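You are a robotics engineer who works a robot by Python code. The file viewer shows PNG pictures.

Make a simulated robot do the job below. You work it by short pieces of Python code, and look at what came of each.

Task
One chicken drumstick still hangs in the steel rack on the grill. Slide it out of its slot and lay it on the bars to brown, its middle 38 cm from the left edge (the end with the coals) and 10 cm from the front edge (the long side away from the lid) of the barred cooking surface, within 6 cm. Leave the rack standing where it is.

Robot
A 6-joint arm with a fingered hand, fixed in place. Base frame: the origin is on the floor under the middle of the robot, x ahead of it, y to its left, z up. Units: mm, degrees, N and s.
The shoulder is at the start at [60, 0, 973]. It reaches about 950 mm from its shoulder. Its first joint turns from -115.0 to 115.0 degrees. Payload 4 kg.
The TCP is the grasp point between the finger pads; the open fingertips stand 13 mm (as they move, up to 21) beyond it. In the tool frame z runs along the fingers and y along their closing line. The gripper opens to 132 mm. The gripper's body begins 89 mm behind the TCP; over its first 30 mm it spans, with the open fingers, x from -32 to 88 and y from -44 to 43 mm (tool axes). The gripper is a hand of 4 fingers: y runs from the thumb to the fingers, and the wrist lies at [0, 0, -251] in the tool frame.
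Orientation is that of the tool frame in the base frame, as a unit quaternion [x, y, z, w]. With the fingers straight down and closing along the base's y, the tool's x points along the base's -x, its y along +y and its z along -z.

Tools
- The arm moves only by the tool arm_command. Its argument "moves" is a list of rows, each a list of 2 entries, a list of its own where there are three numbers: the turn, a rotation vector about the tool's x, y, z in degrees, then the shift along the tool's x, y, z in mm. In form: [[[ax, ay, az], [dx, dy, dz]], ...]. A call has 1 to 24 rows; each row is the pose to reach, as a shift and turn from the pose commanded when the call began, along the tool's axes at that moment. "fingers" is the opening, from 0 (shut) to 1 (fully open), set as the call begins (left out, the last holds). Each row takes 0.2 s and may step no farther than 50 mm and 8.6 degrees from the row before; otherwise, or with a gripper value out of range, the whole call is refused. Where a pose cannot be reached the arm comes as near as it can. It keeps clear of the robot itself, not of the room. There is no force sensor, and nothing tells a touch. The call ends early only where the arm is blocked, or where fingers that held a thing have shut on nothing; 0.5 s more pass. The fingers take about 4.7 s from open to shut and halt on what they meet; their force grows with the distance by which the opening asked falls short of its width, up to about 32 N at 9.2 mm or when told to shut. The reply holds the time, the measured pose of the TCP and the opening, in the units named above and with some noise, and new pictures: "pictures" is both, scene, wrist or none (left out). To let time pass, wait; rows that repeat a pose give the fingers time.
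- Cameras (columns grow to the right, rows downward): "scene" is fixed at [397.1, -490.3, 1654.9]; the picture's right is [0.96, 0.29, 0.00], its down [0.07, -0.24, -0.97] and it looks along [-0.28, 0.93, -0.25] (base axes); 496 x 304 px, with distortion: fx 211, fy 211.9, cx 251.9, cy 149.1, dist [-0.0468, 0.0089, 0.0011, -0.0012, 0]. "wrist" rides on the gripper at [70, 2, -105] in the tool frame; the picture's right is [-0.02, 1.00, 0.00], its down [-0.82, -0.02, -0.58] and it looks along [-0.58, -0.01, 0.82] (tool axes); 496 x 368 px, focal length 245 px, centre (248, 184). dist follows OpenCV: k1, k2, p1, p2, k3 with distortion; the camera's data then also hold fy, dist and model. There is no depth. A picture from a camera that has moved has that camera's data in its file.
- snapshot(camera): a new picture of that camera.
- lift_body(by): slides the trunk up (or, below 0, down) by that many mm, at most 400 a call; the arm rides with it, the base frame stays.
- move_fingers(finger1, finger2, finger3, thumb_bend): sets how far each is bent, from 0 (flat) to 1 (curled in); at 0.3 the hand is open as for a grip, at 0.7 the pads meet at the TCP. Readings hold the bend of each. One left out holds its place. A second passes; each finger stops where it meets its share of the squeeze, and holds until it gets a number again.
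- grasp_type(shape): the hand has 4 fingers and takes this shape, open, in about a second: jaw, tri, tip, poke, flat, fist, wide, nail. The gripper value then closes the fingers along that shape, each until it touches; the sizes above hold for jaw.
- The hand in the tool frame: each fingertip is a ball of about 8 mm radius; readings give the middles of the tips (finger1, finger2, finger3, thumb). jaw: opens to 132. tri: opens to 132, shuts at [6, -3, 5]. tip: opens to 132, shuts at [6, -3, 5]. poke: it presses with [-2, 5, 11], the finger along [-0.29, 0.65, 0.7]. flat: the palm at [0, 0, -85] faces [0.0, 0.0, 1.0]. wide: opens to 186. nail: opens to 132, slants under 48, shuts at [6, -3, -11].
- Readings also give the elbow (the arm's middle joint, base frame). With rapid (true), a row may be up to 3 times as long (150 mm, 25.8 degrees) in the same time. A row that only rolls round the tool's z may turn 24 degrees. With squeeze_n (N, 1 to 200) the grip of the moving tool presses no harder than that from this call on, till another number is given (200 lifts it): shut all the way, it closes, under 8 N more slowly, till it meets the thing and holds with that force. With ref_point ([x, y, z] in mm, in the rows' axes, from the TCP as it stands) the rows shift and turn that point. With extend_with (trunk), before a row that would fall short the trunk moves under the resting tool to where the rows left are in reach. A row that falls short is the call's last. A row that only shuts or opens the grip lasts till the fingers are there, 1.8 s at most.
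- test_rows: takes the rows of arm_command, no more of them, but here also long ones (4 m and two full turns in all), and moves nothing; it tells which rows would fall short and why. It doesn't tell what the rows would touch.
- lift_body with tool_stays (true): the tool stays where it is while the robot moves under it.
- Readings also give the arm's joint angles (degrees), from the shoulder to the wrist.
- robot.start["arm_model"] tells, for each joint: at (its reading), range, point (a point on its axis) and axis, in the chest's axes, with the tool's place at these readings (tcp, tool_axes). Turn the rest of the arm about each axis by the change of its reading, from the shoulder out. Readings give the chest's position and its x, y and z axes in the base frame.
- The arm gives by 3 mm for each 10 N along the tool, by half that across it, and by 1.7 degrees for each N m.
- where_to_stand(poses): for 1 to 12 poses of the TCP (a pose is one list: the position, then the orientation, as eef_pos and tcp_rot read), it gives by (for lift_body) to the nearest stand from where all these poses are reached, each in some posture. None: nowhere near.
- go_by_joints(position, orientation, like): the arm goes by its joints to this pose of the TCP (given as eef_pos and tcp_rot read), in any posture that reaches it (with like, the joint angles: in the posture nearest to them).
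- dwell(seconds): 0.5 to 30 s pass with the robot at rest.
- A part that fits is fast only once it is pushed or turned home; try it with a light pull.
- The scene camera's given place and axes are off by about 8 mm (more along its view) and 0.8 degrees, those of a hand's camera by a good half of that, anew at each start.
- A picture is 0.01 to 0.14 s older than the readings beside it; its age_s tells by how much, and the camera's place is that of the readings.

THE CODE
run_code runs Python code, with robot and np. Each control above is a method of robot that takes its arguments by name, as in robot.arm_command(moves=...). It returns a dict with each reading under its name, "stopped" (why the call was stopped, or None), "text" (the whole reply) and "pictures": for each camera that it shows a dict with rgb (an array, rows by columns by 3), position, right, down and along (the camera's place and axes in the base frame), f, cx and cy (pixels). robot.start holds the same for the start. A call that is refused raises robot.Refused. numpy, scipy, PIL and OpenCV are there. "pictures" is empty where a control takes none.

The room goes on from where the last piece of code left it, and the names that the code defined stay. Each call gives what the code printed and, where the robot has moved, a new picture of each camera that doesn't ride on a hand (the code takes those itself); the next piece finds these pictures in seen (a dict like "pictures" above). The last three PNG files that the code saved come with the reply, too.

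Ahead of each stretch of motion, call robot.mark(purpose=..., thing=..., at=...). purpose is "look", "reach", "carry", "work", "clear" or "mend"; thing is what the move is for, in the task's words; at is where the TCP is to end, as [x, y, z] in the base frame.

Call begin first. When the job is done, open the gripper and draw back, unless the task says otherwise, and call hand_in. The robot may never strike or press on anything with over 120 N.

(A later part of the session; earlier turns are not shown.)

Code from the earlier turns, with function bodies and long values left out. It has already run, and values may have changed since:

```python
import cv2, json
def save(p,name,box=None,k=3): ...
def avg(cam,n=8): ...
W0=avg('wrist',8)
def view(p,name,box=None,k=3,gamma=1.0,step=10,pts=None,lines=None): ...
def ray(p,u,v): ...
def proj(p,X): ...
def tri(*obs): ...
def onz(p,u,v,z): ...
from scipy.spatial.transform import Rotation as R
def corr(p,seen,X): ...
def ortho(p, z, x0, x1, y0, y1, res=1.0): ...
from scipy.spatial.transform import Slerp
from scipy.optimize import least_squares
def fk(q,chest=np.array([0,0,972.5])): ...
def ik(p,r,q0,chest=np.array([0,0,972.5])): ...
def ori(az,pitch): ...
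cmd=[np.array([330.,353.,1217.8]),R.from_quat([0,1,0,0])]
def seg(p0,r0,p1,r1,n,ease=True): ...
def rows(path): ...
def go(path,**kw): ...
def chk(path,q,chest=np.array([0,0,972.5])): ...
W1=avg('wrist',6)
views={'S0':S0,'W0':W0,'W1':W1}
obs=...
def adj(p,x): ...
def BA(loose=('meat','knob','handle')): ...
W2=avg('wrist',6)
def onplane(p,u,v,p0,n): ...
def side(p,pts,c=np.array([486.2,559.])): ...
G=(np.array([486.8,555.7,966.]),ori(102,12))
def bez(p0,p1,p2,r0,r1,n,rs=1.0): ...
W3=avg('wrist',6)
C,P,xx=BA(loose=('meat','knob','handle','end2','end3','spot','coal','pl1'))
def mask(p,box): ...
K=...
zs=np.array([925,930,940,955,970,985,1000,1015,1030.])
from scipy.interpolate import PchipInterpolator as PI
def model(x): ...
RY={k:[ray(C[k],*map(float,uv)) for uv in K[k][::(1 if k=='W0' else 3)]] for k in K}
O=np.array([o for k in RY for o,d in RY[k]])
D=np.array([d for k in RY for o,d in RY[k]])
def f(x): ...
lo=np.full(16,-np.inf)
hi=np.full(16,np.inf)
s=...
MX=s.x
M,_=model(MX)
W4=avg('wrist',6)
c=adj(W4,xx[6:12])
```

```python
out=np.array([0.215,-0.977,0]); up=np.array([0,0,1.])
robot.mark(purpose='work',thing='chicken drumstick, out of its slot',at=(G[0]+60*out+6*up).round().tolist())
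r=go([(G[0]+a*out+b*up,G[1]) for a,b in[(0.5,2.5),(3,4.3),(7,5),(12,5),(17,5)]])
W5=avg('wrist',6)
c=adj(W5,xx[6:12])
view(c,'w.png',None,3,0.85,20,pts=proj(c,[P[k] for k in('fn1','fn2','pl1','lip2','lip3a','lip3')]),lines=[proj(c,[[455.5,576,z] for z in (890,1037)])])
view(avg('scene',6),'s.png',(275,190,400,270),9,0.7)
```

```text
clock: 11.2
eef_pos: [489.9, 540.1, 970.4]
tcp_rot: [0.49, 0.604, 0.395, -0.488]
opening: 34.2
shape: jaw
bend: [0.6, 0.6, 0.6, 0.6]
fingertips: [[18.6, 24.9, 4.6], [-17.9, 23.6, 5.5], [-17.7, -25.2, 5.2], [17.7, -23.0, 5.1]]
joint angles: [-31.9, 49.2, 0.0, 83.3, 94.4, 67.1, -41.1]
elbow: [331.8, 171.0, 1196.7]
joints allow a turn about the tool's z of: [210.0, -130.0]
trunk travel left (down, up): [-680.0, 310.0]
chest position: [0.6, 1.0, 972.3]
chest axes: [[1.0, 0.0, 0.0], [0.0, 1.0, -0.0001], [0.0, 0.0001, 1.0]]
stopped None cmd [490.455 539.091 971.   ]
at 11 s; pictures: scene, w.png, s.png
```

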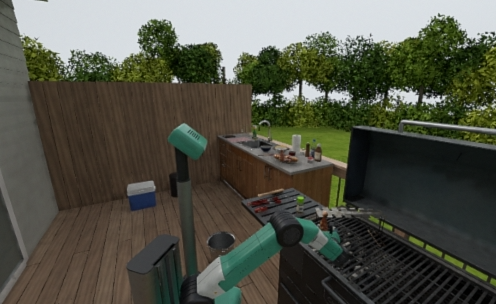

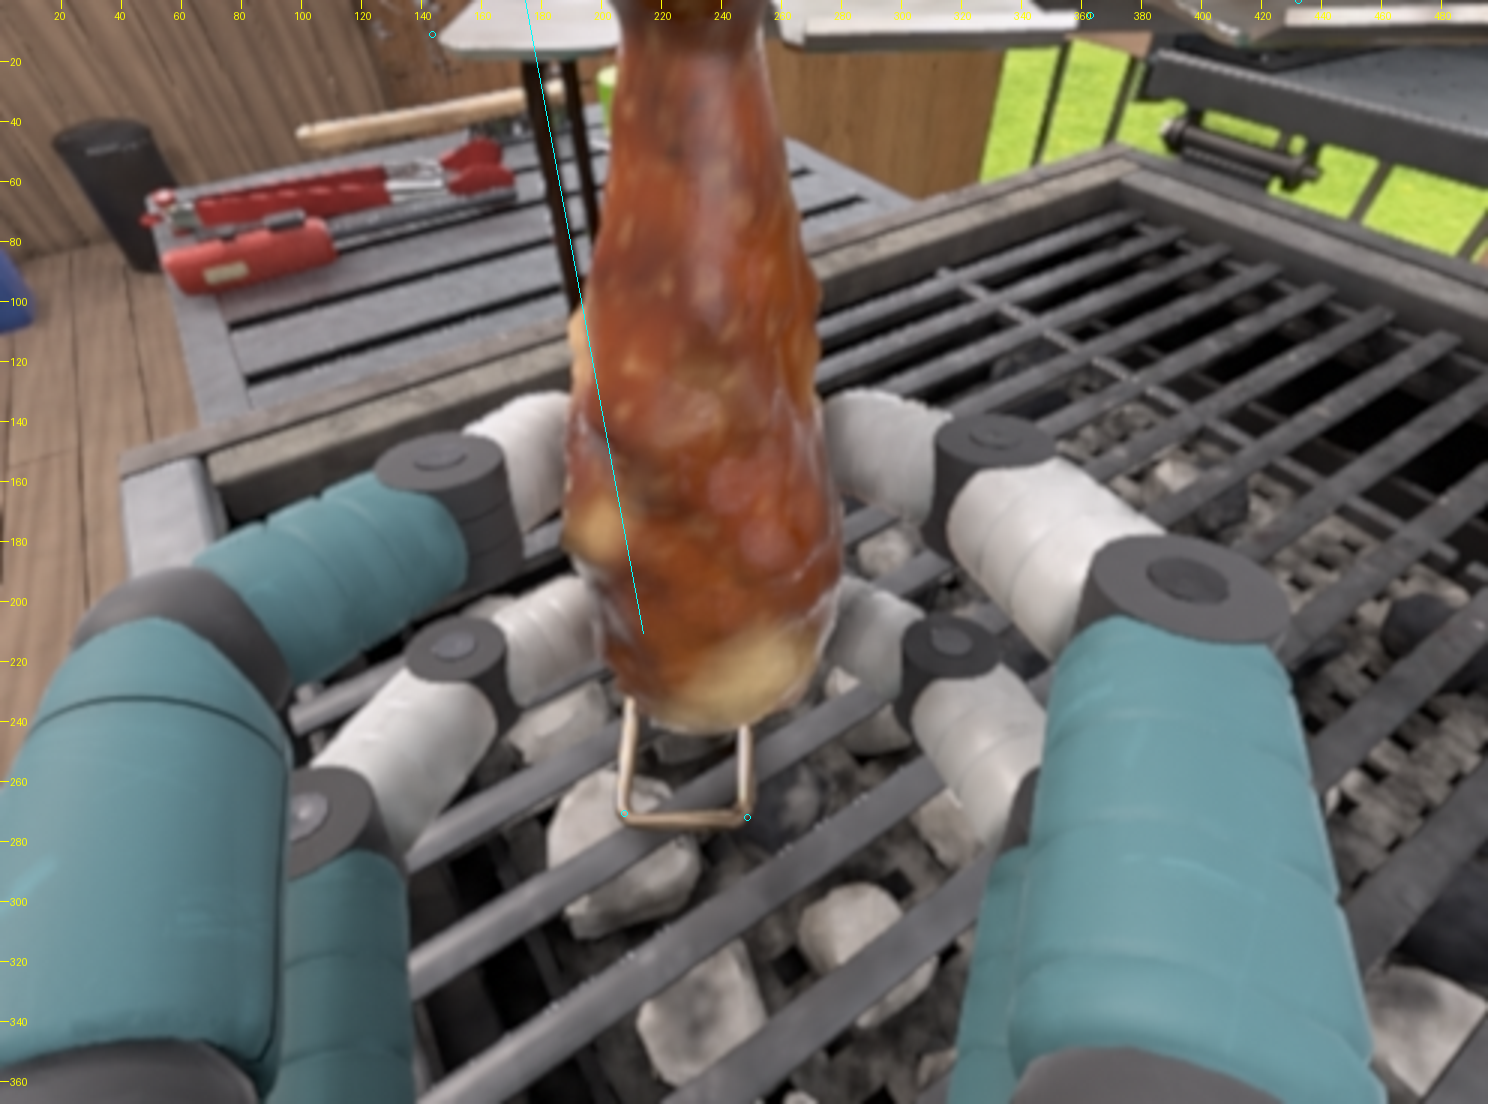

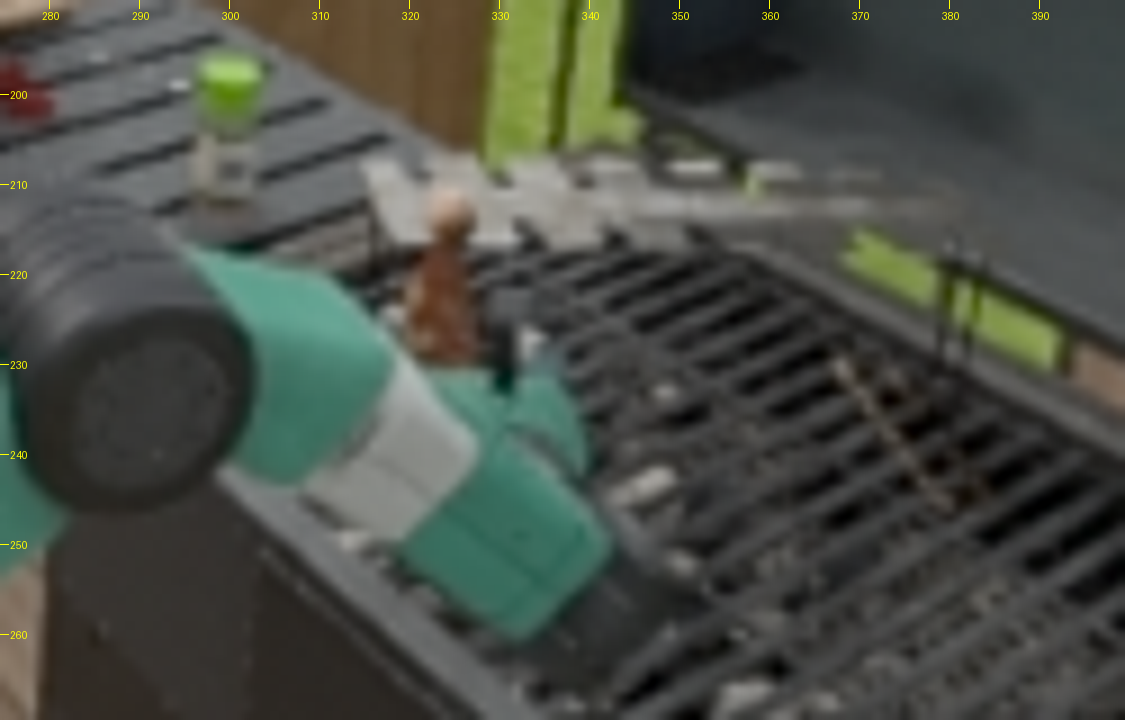

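```python
zb=886.5
fr=np.array([onz(C['W1'],*uv,zb) for uv in[(141,79),(150,93),(167.5,118),(176.5,131),(271,274),(284,293),(297,312)]]); print(fr)
lf=np.array([onz(C['W1'],141,79,zb),onz(C['W1'],217,38.7,zb),onz(C['W2'],323,52.5,zb),onz(C['W3'],381,70,zb),onz(C['W0'],399,55,zb),onz(C['W0'],484,198,zb)]); print(lf)
print('right',onz(C['W0'],115,293.5,zb),onz(C['W0'],225,339,zb)); print('back',[onz(C['W1'],*uv,zb) for uv in[(437,26),(449,36),(462,46.5),(489,68)]])
O0=fr[0][:2]; eu=fr[-1][:2]-O0; eu/=np.linalg.norm(eu); ev=np.array([-eu[1],eu[0]]); print(eu,ev,np.degrees(np.arctan2(*ev[::-1])))
uv_=lambda X:(round(float((X[:2]-O0)@eu),1),round(float((X[:2]-O0)@ev),1))
print([uv_(X) for X in lf],[uv_(X) for X in fr])
T=O0+380*eu+100*ev; print('target',T)
view(C['W1'],'w.png',None,3,.8,20,pts=proj(C['W1'],[[*T,zb]]),lines=[proj(C['W1'],[[*(O0+400*ev),zb],[*O0,zb],[*(O0+380*eu),zb],[*T,zb]])])
us=np.arange(300,440,1.); prof_=np.mean([cv2.remap(C['W1']['rgb'].mean(2).astype(np.float32),*[a.reshape(1,-1).astype(np.float32) for a in proj(C['W1'],[[*(O0+u*eu+v*ev),zb] for u in us]).T],cv2.INTER_LINEAR)[0] for v in range(10,40,2)],0)
print([(int(u),int(b)) for u,b in zip(us,prof_)][::2])
```

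```text
[[311.3 595.2 886.5]
 [332.9 572.6 886.5]
 [371.5 534.8 886.5]
 [390.4 516.2 886.5]
 [555.7 346.4 886.5]
 [574.2 328.1 886.5]
 [592.  310.5 886.5]]
[[311.3 595.2 886.5]
 [411.8 694.9 886.5]
 [636.6 918.2 886.5]
 [634.9 915.8 886.5]
 [315.7 598.3 886.5]
 [604.  885.8 886.5]]
right [964.9 -56.8 886.5] [1274.6  263.2  886.5]
back [array([771.8, 784.8, 886.5]), array([790.3, 766.1, 886.5]), array([809.8, 747.1, 886.5]), array([848.4, 710.2, 886.5])]
[ 0.70208669 -0.71209149] [0.71209149 0.70208669] 44.59465989637248
[(0.0, 0.0), (-0.4, 141.6), (-1.6, 458.4), (-1.1, 455.5), (0.9, 5.3), (-1.4, 412.5)] [(0.0, 0.0), (31.3, -0.5), (85.3, 0.5), (111.8, 0.9), (348.8, -0.6), (374.8, -0.3), (399.8, -0.0)]
target [649.30208974 394.81390435]
[(300, 96), (302, 54), (304, 36), (306, 32), (308, 34), (310, 35), (312, 28), (314, 22), (316, 48), (318, 106), (320, 120), (322, 118), (324, 114), (326, 98), (328, 51), (330, 35), (332, 35), (334, 37), (336, 41), (338, 44), (340, 45), (342, 55), (344, 97), (346, 111), (348, 108), (350, 108), (352, 103), (354, 57), (356, 23), (358, 21), (360, 31), (362, 33), (364, 33), (366, 32), (368, 39), (370, 95), (372, 117), (374, 112), (376, 111), (378, 110), (380, 68), (382, 23), (384, 21), (386, 22), (388, 22), (390, 20), (392, 20), (394, 27), (396, 85), (398, 111), (400, 107), (402, 105), (404, 112), (406, 78), (408, 19), (410, 17), (412, 20), (414, 25), (416, 27), (418, 29), (420, 29), (422, 73), (424, 105), (426, 107), (428, 106), (430, 103), (432, 60), (434, 16), (436, 16), (438, 21)]
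at 11 s; pictures: w.png
```

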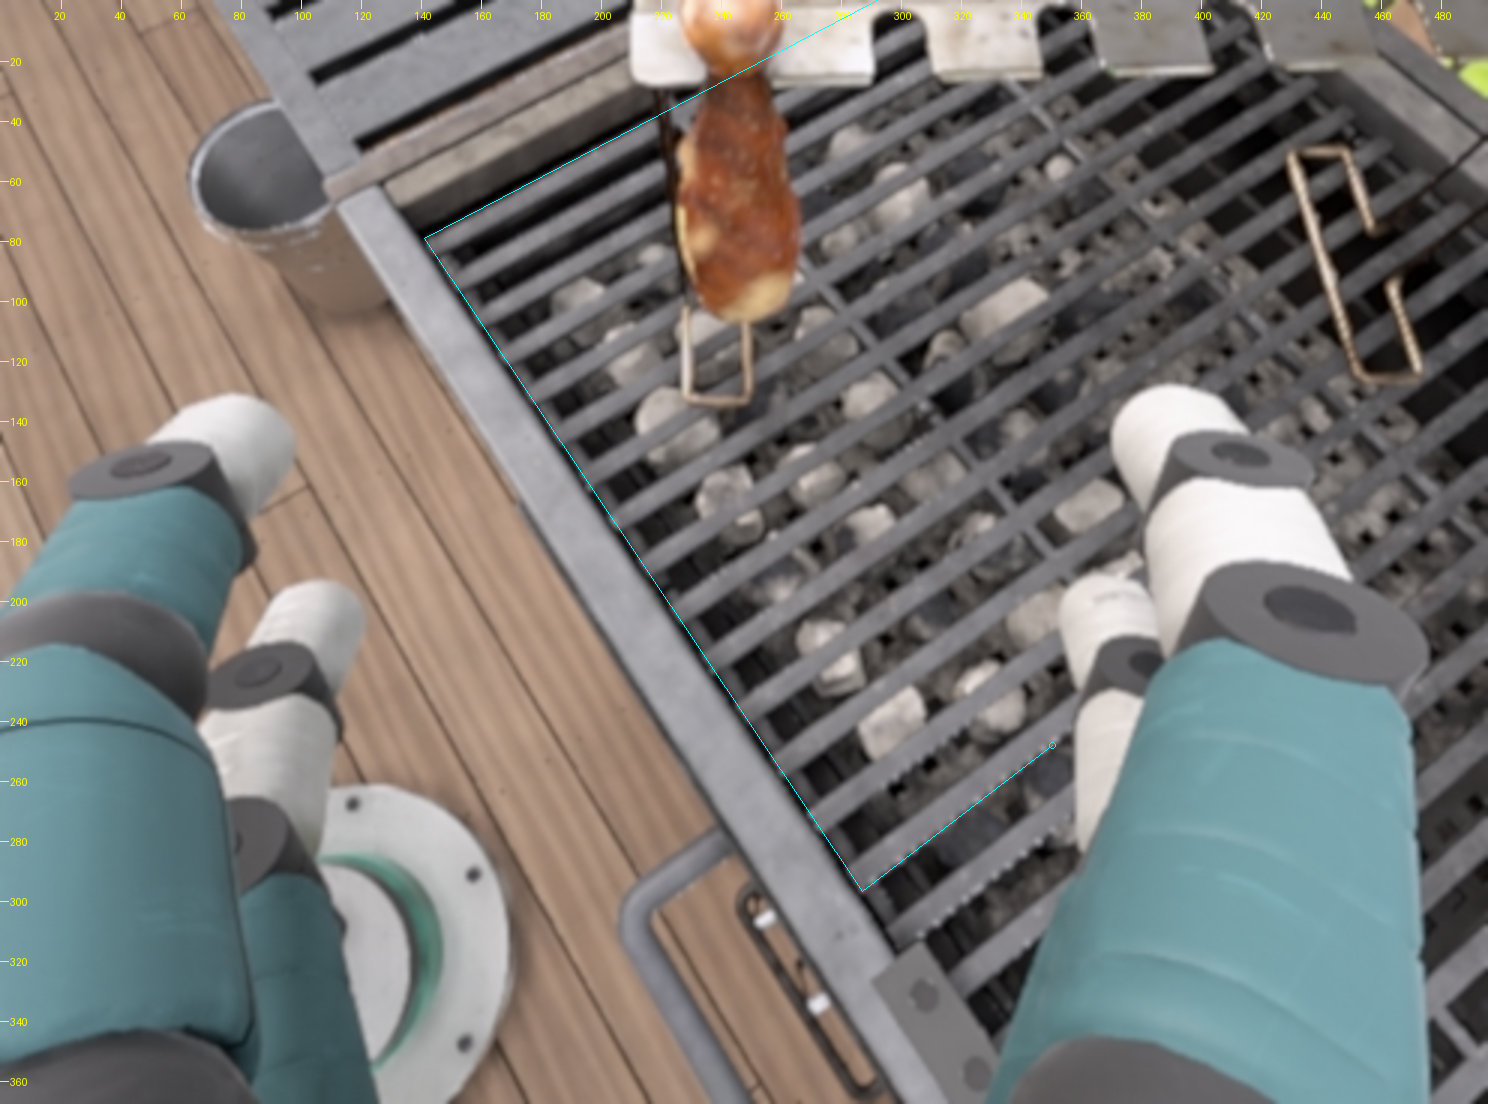

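```python
EU=np.r_[eu,0]; EV=np.r_[ev,0]
rF=ori(134.6,107)
rF=R.from_rotvec(EU*np.radians(25))*rF
print('tool z',rF.apply([0,0,1])@np.stack([EU,EV,up],1),'tool x',rF.apply([1,0,0])@np.stack([EU,EV,up],1),'tool y',rF.apply([0,1,0])@np.stack([EU,EV,up],1))
pF=np.r_[T+18*eu+24*ev,zb+31]
H=pF+[0,0,28]
p1=G[0]+27*out+5*up; p2=G[0]+41*out+6*up
n=19; sl=Slerp([0,1],R.concatenate([G[1],rF])); path=[(p1,G[1]),(p2,G[1])]
c1=p2+95*out+15*up; c2=H+np.array([-45,5,45])
for i in range(1,n+1):
    t=i/n; s=1-(1-t)**1.3; e=.55*t+.45*(3*t*t-2*t**3)
    path.append(((1-s)**3*p2+3*s*(1-s)**2*c1+3*s*s*(1-s)*c2+s**3*H, sl(min(e,1))))
knobT=G[1].inv().apply(P['knob']-G[0]); print(knobT)
prev=tuple(cmd)
for p,r_ in path:
    k=p+r_.apply(knobT); print(p.round(),'knob',k.round(),'to rack edge',round((k-P['lip2'])@out),'step',round(np.linalg.norm(p-prev[0])),round(np.degrees((prev[1].inv()*r_).magnitude()),1)); prev=(p,r_)
q=chk(path[::2]+[(pF,rF)],r['joint angles'])
print(robot.test_rows(moves=rows(path+[(pF-[0,0,10],rF)]))['text'])
```

```text
tool z [ 0.2923717   0.40417655 -0.86669493] tool x [-0.95630475  0.12348084 -0.26501642] tool y [-9.32023906e-05  9.06307783e-01  4.22618260e-01]
[84.02204066  0.20533916 -9.82945217]
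[493. 529. 971.] knob [ 491.  537. 1055.] to rack edge 14 step 10 0.0
[496. 516. 972.] knob [ 494.  523. 1056.] to rack edge 28 step 14 0.0
[501. 498. 975.] knob [ 497.  509. 1059.] to rack edge 42 step 19 3.1
[509. 482. 977.] knob [ 501.  497. 1060.] to rack edge 54 step 18 3.7
[518. 468. 979.] knob [ 506.  488. 1061.] to rack edge 64 step 17 4.3
[529. 456. 981.] knob [ 513.  481. 1060.] to rack edge 73 step 16 4.8
[541. 446. 982.] knob [ 520.  476. 1058.] to rack edge 79 step 16 5.2
[554. 437. 982.] knob [ 528.  473. 1054.] to rack edge 84 step 15 5.5
[567. 430. 982.] knob [ 537.  471. 1049.] to rack edge 88 step 15 5.8
[580. 423. 981.] knob [ 545.  470. 1043.] to rack edge 91 step 15 6.0
[593. 418. 980.] knob [ 554.  469. 1035.] to rack edge 94 step 14 6.1
[606. 414. 978.] knob [ 563.  469. 1026.] to rack edge 96 step 14 6.1
[618. 410. 975.] knob [ 572.  468. 1016.] to rack edge 98 step 13 6.1
[629. 407. 972.] knob [ 581.  468. 1005.] to rack edge 100 step 12 6.0
[640. 405. 969.] knob [589. 468. 994.] to rack edge 102 step 11 5.8
[649. 403. 965.] knob [597. 467. 982.] to rack edge 104 step 10 5.5
[658. 402. 961.] knob [604. 467. 970.] to rack edge 107 step 10 5.2
[665. 401. 957.] knob [611. 466. 959.] to rack edge 109 step 9 4.8
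[671. 400. 952.] knob [617. 465. 949.] to rack edge 111 step 7 4.3
[676. 399. 948.] knob [622. 464. 939.] to rack edge 113 step 6 3.7
[679. 399. 946.] knob [625. 463. 932.] to rack edge 115 step 4 3.1
[493. 529. 971.] [-31.  49.   0.  84.  94.  68. -42.] 0.0 elb [ 333.  163. 1201.] wr [ 544.  289. 1023.]
[501. 498. 975.] [-28.  47.   0.  86.  90.  68. -42.] 0.0 elb [ 333.  144. 1214.] wr [ 551.  260. 1039.]
[518. 468. 979.] [-25.  44.   0.  84.  81.  66. -39.] 0.0 elb [ 328.  127. 1228.] wr [ 562.  239. 1072.]
[541. 446. 982.] [-24.  42.   0.  80.  70.  63. -34.] 0.0 elb [ 324.  119. 1236.] wr [ 575.  232. 1109.]
[567. 430. 982.] [-24.  42.   0.  73.  57.  60. -28.] 0.0 elb [ 322.  119. 1238.] wr [ 584.  237. 1143.]
[593. 418. 980.] [-26.  42.   0.  67.  43.  58. -21.] 0.0 elb [ 322.  126. 1235.] wr [ 588.  254. 1170.]
[618. 410. 975.] [-28.  44.   0.  61.  29.  56. -15.] 0.0 elb [ 322.  139. 1228.] wr [ 587.  279. 1188.]
[640. 405. 969.] [-31.  45.   0.  57.  15.  55.  -9.] 0.0 elb [ 322.  155. 1219.] wr [ 581.  308. 1193.]
[658. 402. 961.] [-33.  47.   0.  54.   2.  54.  -4.] 0.0 elb [ 321.  171. 1210.] wr [ 573.  336. 1188.]
[671. 400. 952.] [-36.  49.   0.  53.  -9.  53.   0.] 0.0 elb [ 319.  186. 1200.] wr [ 564.  361. 1176.]
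[679. 399. 946.] [-37.  50.   0.  53. -18.  52.   5.] 0.0 elb [ 316.  197. 1194.] wr [ 555.  380. 1163.]
[679. 399. 918.] [-37.  51.   0.  56. -19.  48.   6.] 0.0 elb [ 319.  199. 1189.] wr [ 555.  380. 1135.]
every row is in reach
fingertips at the last pose, as now bent (base frame): [[687.0, 429.0, 910.0], [707.0, 401.0, 919.0], [676.0, 370.0, 898.0], [656.0, 399.0, 889.0]]
at 11 s; pictures: scene
```

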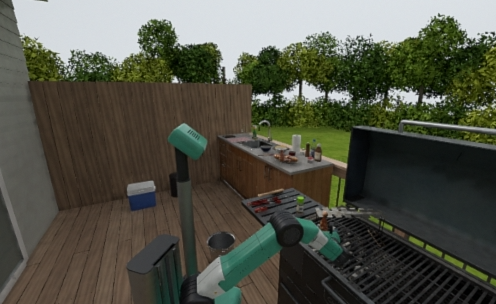

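```python
rF=R.from_rotvec(EU*np.radians(20))*ori(134.6,105)
pF=np.r_[T+17*eu+22*ev,zb+31]; H=pF+[0,0,24]
sl=Slerp([0,1],R.concatenate([G[1],rF])); path=[(p1,G[1]),(p2,G[1])]
c2=H+np.array([-45,5,45])
for i in range(1,n+1):
    t=i/n; s=1-(1-t)**1.3; e=.55*t+.45*(3*t*t-2*t**3)
    path.append(((1-s)**3*p2+3*s*(1-s)**2*c1+3*s*s*(1-s)*c2+s**3*H, sl(min(e,1))))
robot.mark(purpose='carry',thing='chicken drumstick',at=pF.round().tolist())
r=go(path)
W6=avg('wrist',6); S6=avg('scene',12)
c=adj(W6,xx[6:12]); cs=adj(S6,xx[:6])
view(c,'w.png',None,3,0.85,20,pts=proj(c,[[*T,zb]]),lines=[proj(c,[[*(O0+u*eu+v*ev),zb] for v in(0,200)]) for u in(322,348.5,374.8,401)])
tp=np.array(r['eef_pos'])+R.from_quat(r['tcp_rot']).apply(r['fingertips'])
view(cs,'s.png',(320,215,410,285),15,0.7,pts=proj(cs,tp))
```

```text
clock: 15.9
eef_pos: [677.4, 397.2, 941.8]
tcp_rot: [0.397, 0.892, 0.11, 0.185]
opening: 34.2
shape: jaw
bend: [0.6, 0.6, 0.6, 0.6]
fingertips: [[18.6, 24.9, 4.6], [-17.9, 23.6, 5.5], [-17.7, -25.2, 5.2], [17.8, -23.7, 4.7]]
joint angles: [-37.0, 54.4, 0.0, 42.6, -13.8, 62.0, -0.9]
elbow: [329.3, 206.1, 1169.2]
joints allow a turn about the tool's z of: [170.0, -170.0]
trunk travel left (down, up): [-680.0, 310.0]
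chest position: [0.6, 0.8, 972.3]
chest axes: [[1.0, 0.0, 0.0], [0.0, 1.0, 0.0001], [0.0, -0.0001, 1.0]]
stopped None cmd [676.9035761  398.15425622 941.5       ]
at 16 s; pictures: scene, w.png, s.png
```

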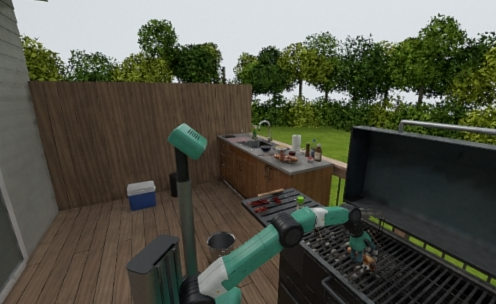

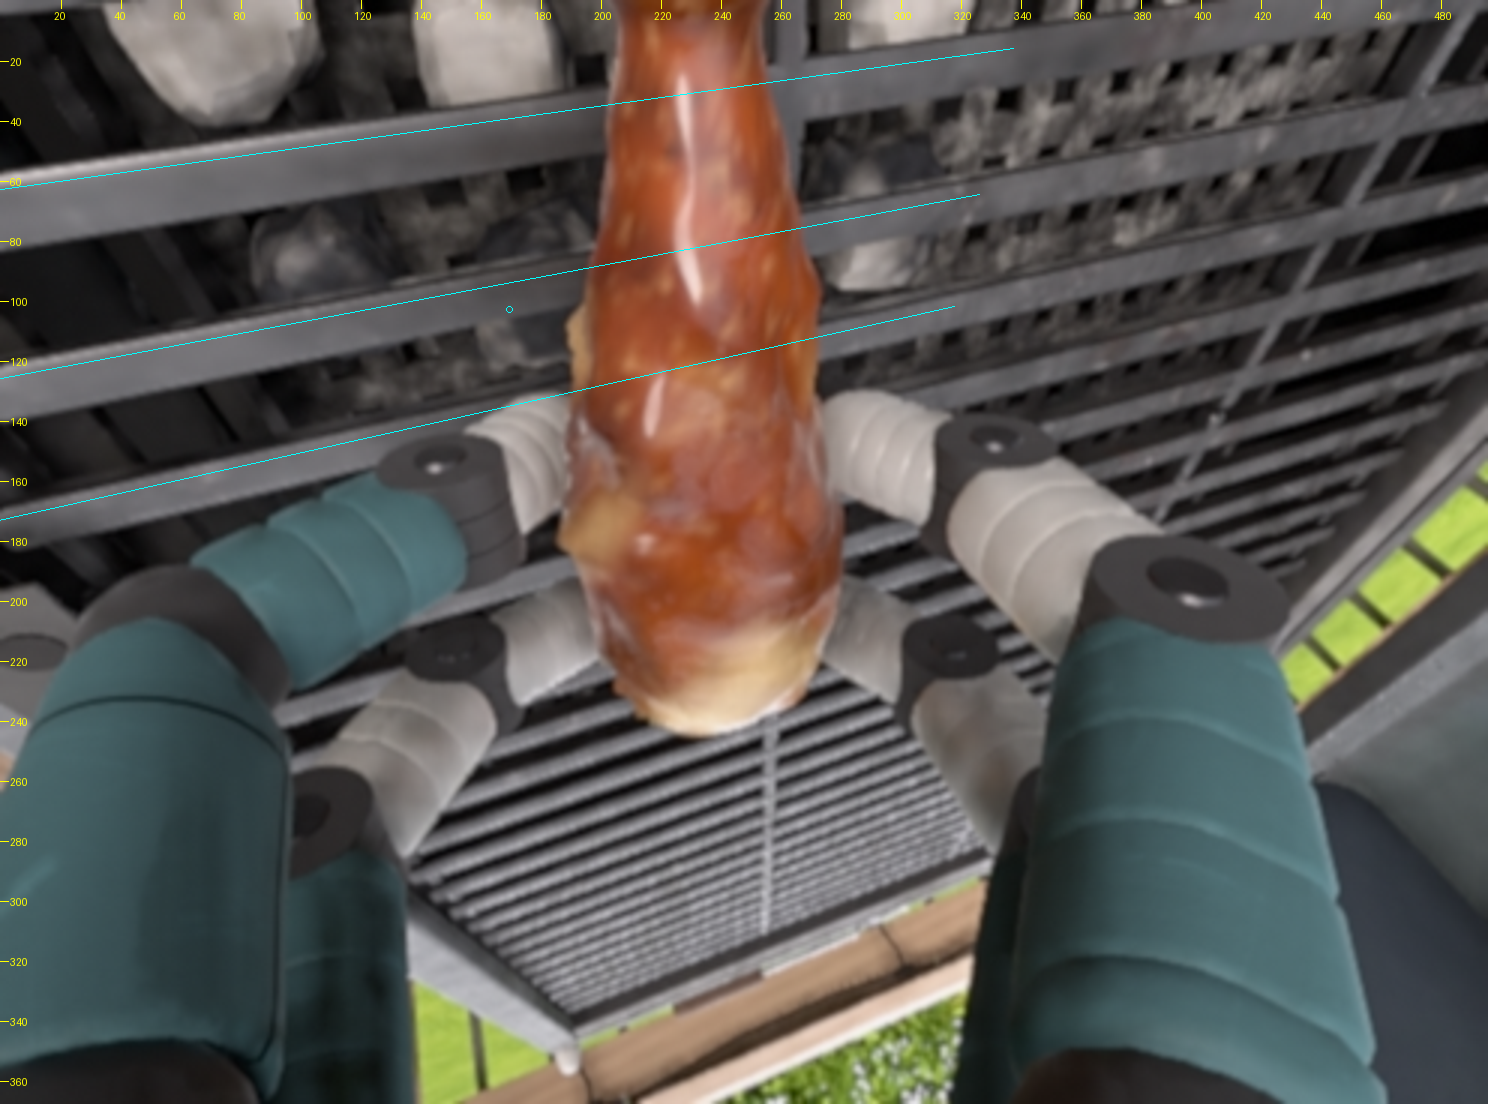

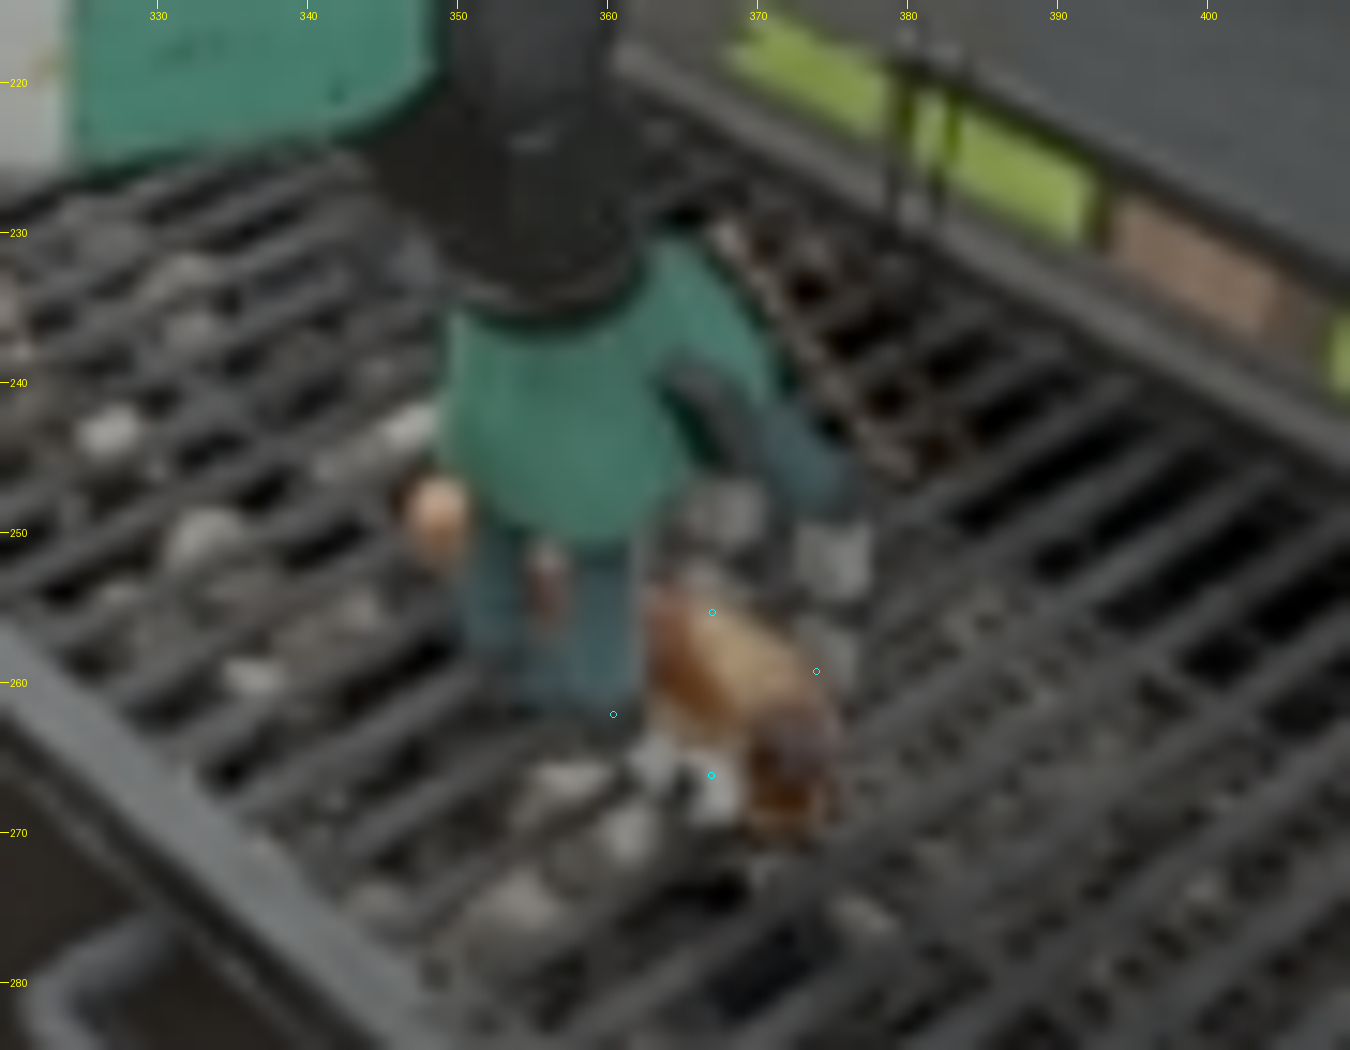

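```python
pT=np.array(r['eef_pos']); rT=R.from_quat(r['tcp_rot'])
for uv in[(371,271.3),(375,269),(375.5,264),(372,257),(366,254),(348.7,249)]:
    X=onplane(cs,*uv,pT,rT.apply([0,1,0])); print(uv,X.round(),rT.inv().apply(X-pT).round(1))
print('knob pred',proj(cs,pT+rT.apply(knobT)),pT+rT.apply(knobT))
def prof(cam,z,vs,us):
    g=cam['rgb'].mean(2).astype(np.float32)
    return np.mean([cv2.remap(g,*[a.reshape(1,-1).astype(np.float32) for a in proj(cam,[[*(O0+u*eu+v*ev),z] for u in us]).T],cv2.INTER_LINEAR)[0] for v in vs],0)
# far (right) edges of the bars, seen in both views
for z in(884,886.5,889,892):
    print(z,[uv_(onz(c,*uv,z)) for uv in[(0,83),(100,68),(300,30),(0,139.5),(100,119),(0,183)]],[uv_(onz(C['W1'],*uv,z)) for uv in[(273.5,278),(287,297),(299,316.5)]])
ortho(c,888,560,760,280,480,.2).save('a.png'); ortho(C['W1'],888,560,760,280,480,.2).save('b.png')
```

```text
(371, 271.3) [705. 401. 881.] [ 1.  -0.  66.7]
(375, 269) [710. 376. 919.] [-30.2   0.   33.7]
(375.5, 264) [704. 364. 955.] [-44.5  -0.   -2.7]
(372, 257) [686. 366. 985.] [-39.2  -0.  -37.6]
(366, 254) [667. 388. 978.] [ -9.2   0.  -37.6]
(348.7, 249) [612. 471. 927.] [99.2 -0.  -9.9]
knob pred [[351.19282399 250.26796094]] [621.66035416 459.80378337 930.38852333]
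884 [(357.1, 32.9), (357.4, 73.6), (353.8, 179.1), (383.4, 15.4), (383.0, 62.4), (409.5, -2.3)] [(354.5, -0.7), (380.9, 0.1), (405.5, -0.9)]
886.5 [(356.1, 34.2), (356.4, 74.0), (352.9, 177.6), (381.9, 17.0), (381.5, 63.0), (407.6, -0.4)] [(354.1, -0.7), (380.3, 0.0), (404.8, -1.0)]
889 [(355.2, 35.4), (355.4, 74.5), (352.0, 176.1), (380.4, 18.5), (380.1, 63.7), (405.7, 1.5)] [(353.9, -0.8), (379.9, -0.1), (404.2, -1.1)]
892 [(354.0, 36.9), (354.3, 75.1), (350.9, 174.3), (378.7, 20.3), (378.3, 64.6), (403.3, 3.8)] [(353.6, -1.0), (379.3, -0.1), (403.4, -1.2)]
at 16 s; pictures: a.png, b.png
```

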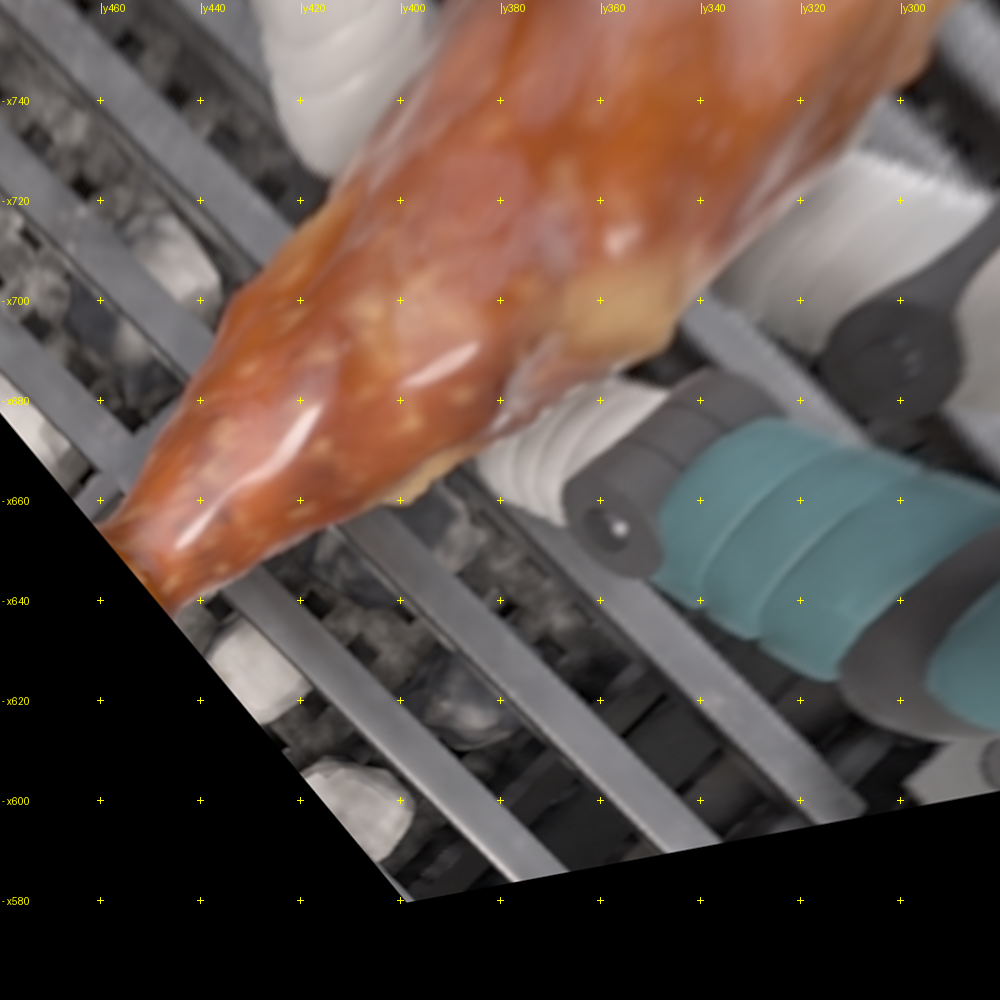

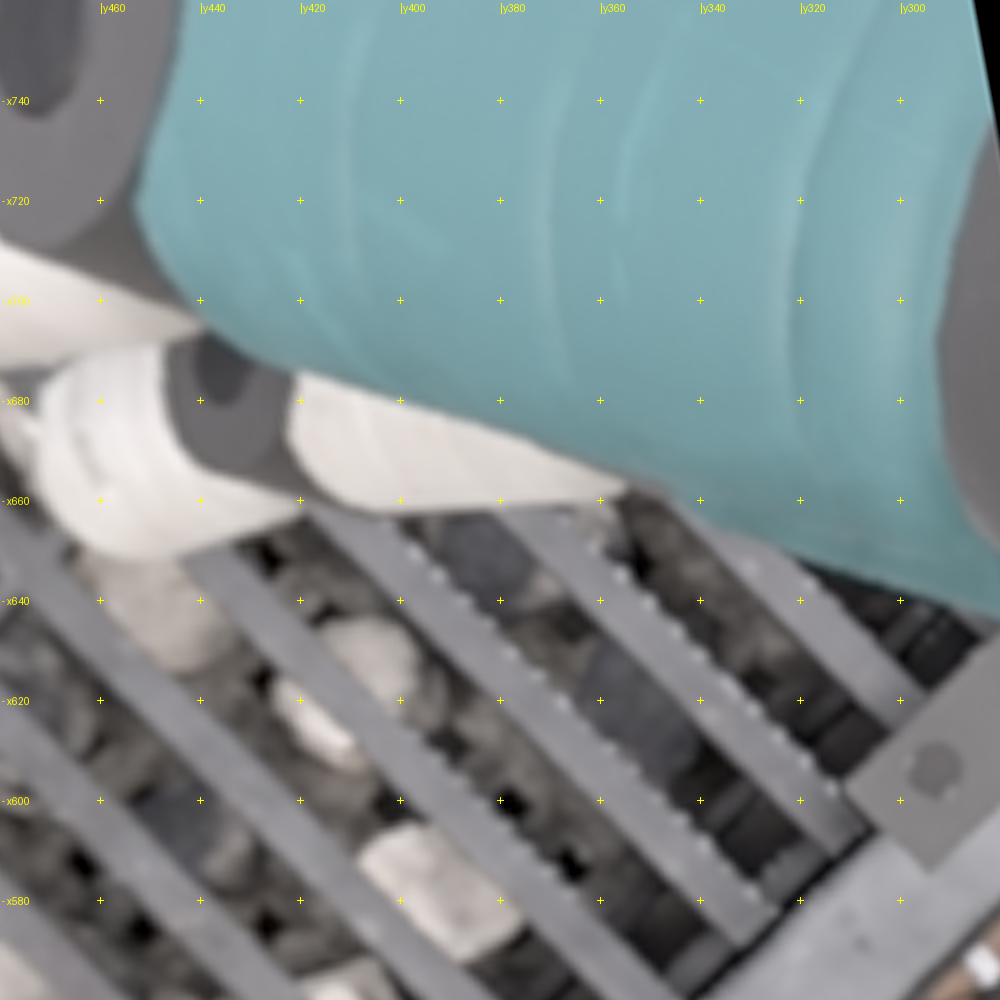

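```python
robot.mark(purpose='carry',thing='chicken drumstick',at=[677,398,922])
r=go([(np.r_[pF[:2],z],rF) for z in(936,930,925.5,922)])
W7=avg('wrist',6); c7=adj(W7,xx[6:12])
def flow(a,b,boxes):
    for nm,bx in boxes.items():
        A_,B_=[cv2.GaussianBlur(p['rgb'].mean(2).astype(np.float32),(0,0),.8) for p in(a,b)]
        t=A_[bx[1]:bx[3],bx[0]:bx[2]]; w=np.array([[1,0,bx[0]],[0,1,bx[1]]],np.float32)
        try:
            cc,w=cv2.findTransformECC(t,B_,w,cv2.MOTION_TRANSLATION); print(nm,(w[:,2]-bx[:2]).round(2),round(cc,3))
        except Exception as e: print(nm,'fail')
BX={'meat':(195,150,270,235),'mid':(202,70,262,140),'neck':(210,5,252,60),'thumb':(128,143,168,185),'f1':(312,138,352,175)}
flow(W6,W7,BX); print(W7['position']-W6['position'],W7['along']-W6['along'])
view(c7,'w.png',None,3,0.85,20,lines=[proj(c7,[[*(O0+u*eu+v*ev),888] for v in(0,200)]) for u in(329,355,381,407)])
```

```text
clock: 17.0
eef_pos: [676.5, 398.6, 922.9]
tcp_rot: [0.397, 0.892, 0.11, 0.184]
opening: 34.2
shape: jaw
bend: [0.6, 0.6, 0.6, 0.6]
fingertips: [[18.6, 24.9, 4.6], [-17.9, 23.6, 5.5], [-17.7, -25.2, 5.2], [18.7, -23.2, 4.9]]
joint angles: [-37.0, 54.6, 0.0, 45.7, -14.3, 58.6, 0.1]
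elbow: [329.3, 202.3, 1167.5]
joints allow a turn about the tool's z of: [170.0, -170.0]
trunk travel left (down, up): [-680.0, 310.0]
chest position: [0.7, 1.0, 972.3]
chest axes: [[1.0, 0.0, -0.0001], [0.0, 1.0, -0.0001], [0.0001, 0.0001, 1.0]]
stopped None cmd [676.9035761  398.15425622 922.        ]
meat [0.23 0.52] 0.976
mid [ 0.02 -0.1 ] 0.999
neck [-0.02 -0.17] 0.999
thumb [-0.17  0.05] 0.935
f1 [ 0.22 -0.07] 0.994
[  1.2   0.5 -18.3] [0.0006 0.0008 0.0002]
at 17 s; pictures: scene, w.png
```

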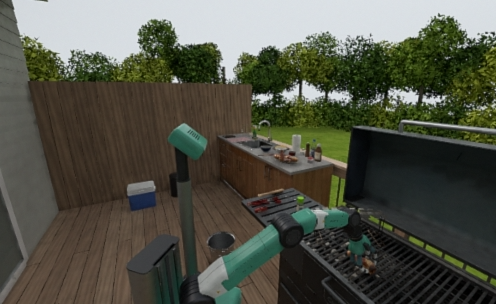

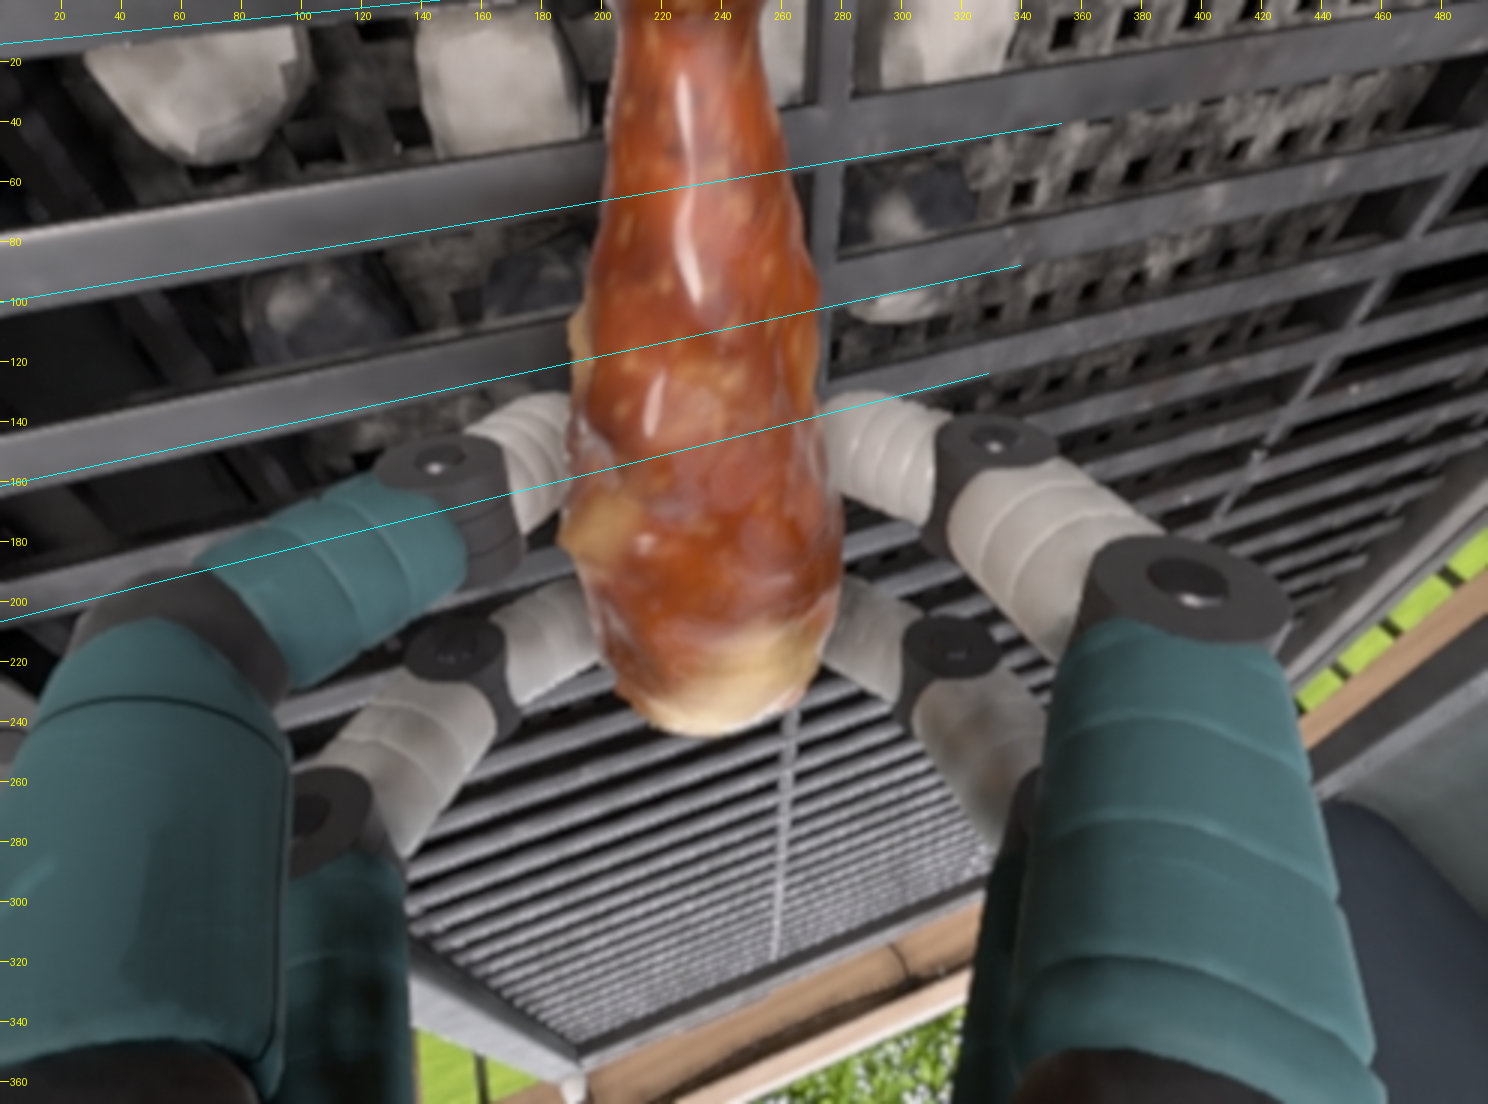

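```python
r=go([(np.r_[pF[:2],z],rF) for z in(919,)])
W8=avg('wrist',8); c8=adj(W8,xx[6:12])
BX['barL']=(10,70,150,150); BX['barR']=(290,10,400,110)
flow(W7,W8,BX); print(W8['position']-W7['position'],W8['along']-W7['along'])
X=onz(c7,80,110,888); print('expected bar shift for 3 mm',proj(c7,X+[0,0,3])-proj(c7,X))
```

```text
clock: 17.3
eef_pos: [676.2, 398.5, 922.6]
tcp_rot: [0.396, 0.892, 0.111, 0.186]
opening: 34.2
shape: jaw
bend: [0.6, 0.6, 0.6, 0.6]
fingertips: [[18.6, 24.9, 4.6], [-17.9, 23.6, 5.5], [-17.7, -25.2, 5.2], [18.7, -23.2, 4.9]]
joint angles: [-37.0, 54.5, 0.0, 46.1, -14.4, 58.2, 0.2]
elbow: [328.6, 204.2, 1166.3]
joints allow a turn about the tool's z of: [170.0, -170.0]
trunk travel left (down, up): [-680.0, 310.0]
chest position: [0.2, 0.7, 972.4]
chest axes: [[1.0, 0.0, 0.0004], [0.0, 1.0, 0.0002], [-0.0004, -0.0002, 1.0]]
stopped None cmd [676.9035761  398.15425622 919.        ]
meat [0.15 0.13] 0.998
mid [ 0.21 -0.28] 0.999
neck [ 0.25 -0.21] 0.999
thumb [ 0.04 -0.  ] 0.998
f1 [0.41 0.  ] 0.998
barL [0.12 0.62] 0.998
barR [-0.12  0.12] 0.998
[-0.4 -0.1 -3. ] [0.0025 0.0012 0.0021]
expected bar shift for 3 mm [[-0.47909567  3.76573508]]
at 17 s; pictures: scene
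```

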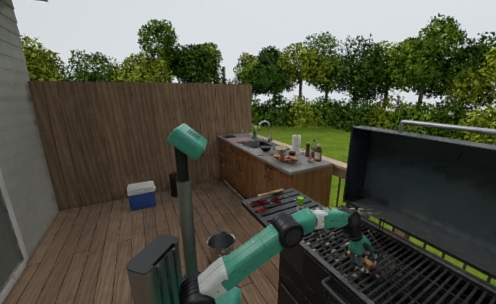

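```python
robot.mark(purpose='clear',thing='chicken drumstick',at=[672,393,927])
r=go([(np.r_[pF[:2]-a*ev,z],rF) for a,z in[(0,922),(0,923),(0.5,923.5),(1.5,924),(2.5,924.5),(3.5,925),(4.5,925.5),(5.5,926),(6.5,926.5),(7,927)]],fingers=0.66)
W9=avg('wrist',6); c9=adj(W9,xx[6:12]); cs=adj(avg('scene',8),xx[:6])
view(c9,'w.png',None,3,0.85,20,pts=proj(c9,[[*T,905]]))
view(cs,'s.png',(320,215,410,285),12,0.7,pts=proj(cs,[[*T,905]]))
```

```text
clock: 19.6
eef_pos: [672.5, 393.2, 928.5]
tcp_rot: [0.396, 0.893, 0.11, 0.185]
opening: 87.4
shape: jaw
bend: [0.44, 0.44, 0.44, 0.44]
fingertips: [[17.5, 50.4, 4.5], [-17.9, 51.4, 4.8], [-18.4, -51.3, 5.5], [18.4, -50.4, 4.3]]
joint angles: [-36.8, 52.7, 0.0, 48.8, -14.4, 57.5, 0.3]
elbow: [329.4, 200.2, 1176.4]
joints allow a turn about the tool's z of: [170.0, -170.0]
trunk travel left (down, up): [-680.0, 310.0]
chest position: [0.5, 0.8, 972.3]
chest axes: [[1.0, 0.0, 0.0002], [0.0, 1.0, 0.0002], [-0.0002, -0.0002, 1.0]]
stopped None cmd [671.91893571 393.23964941 927.        ]
at 20 s; pictures: scene, w.png, s.png
```

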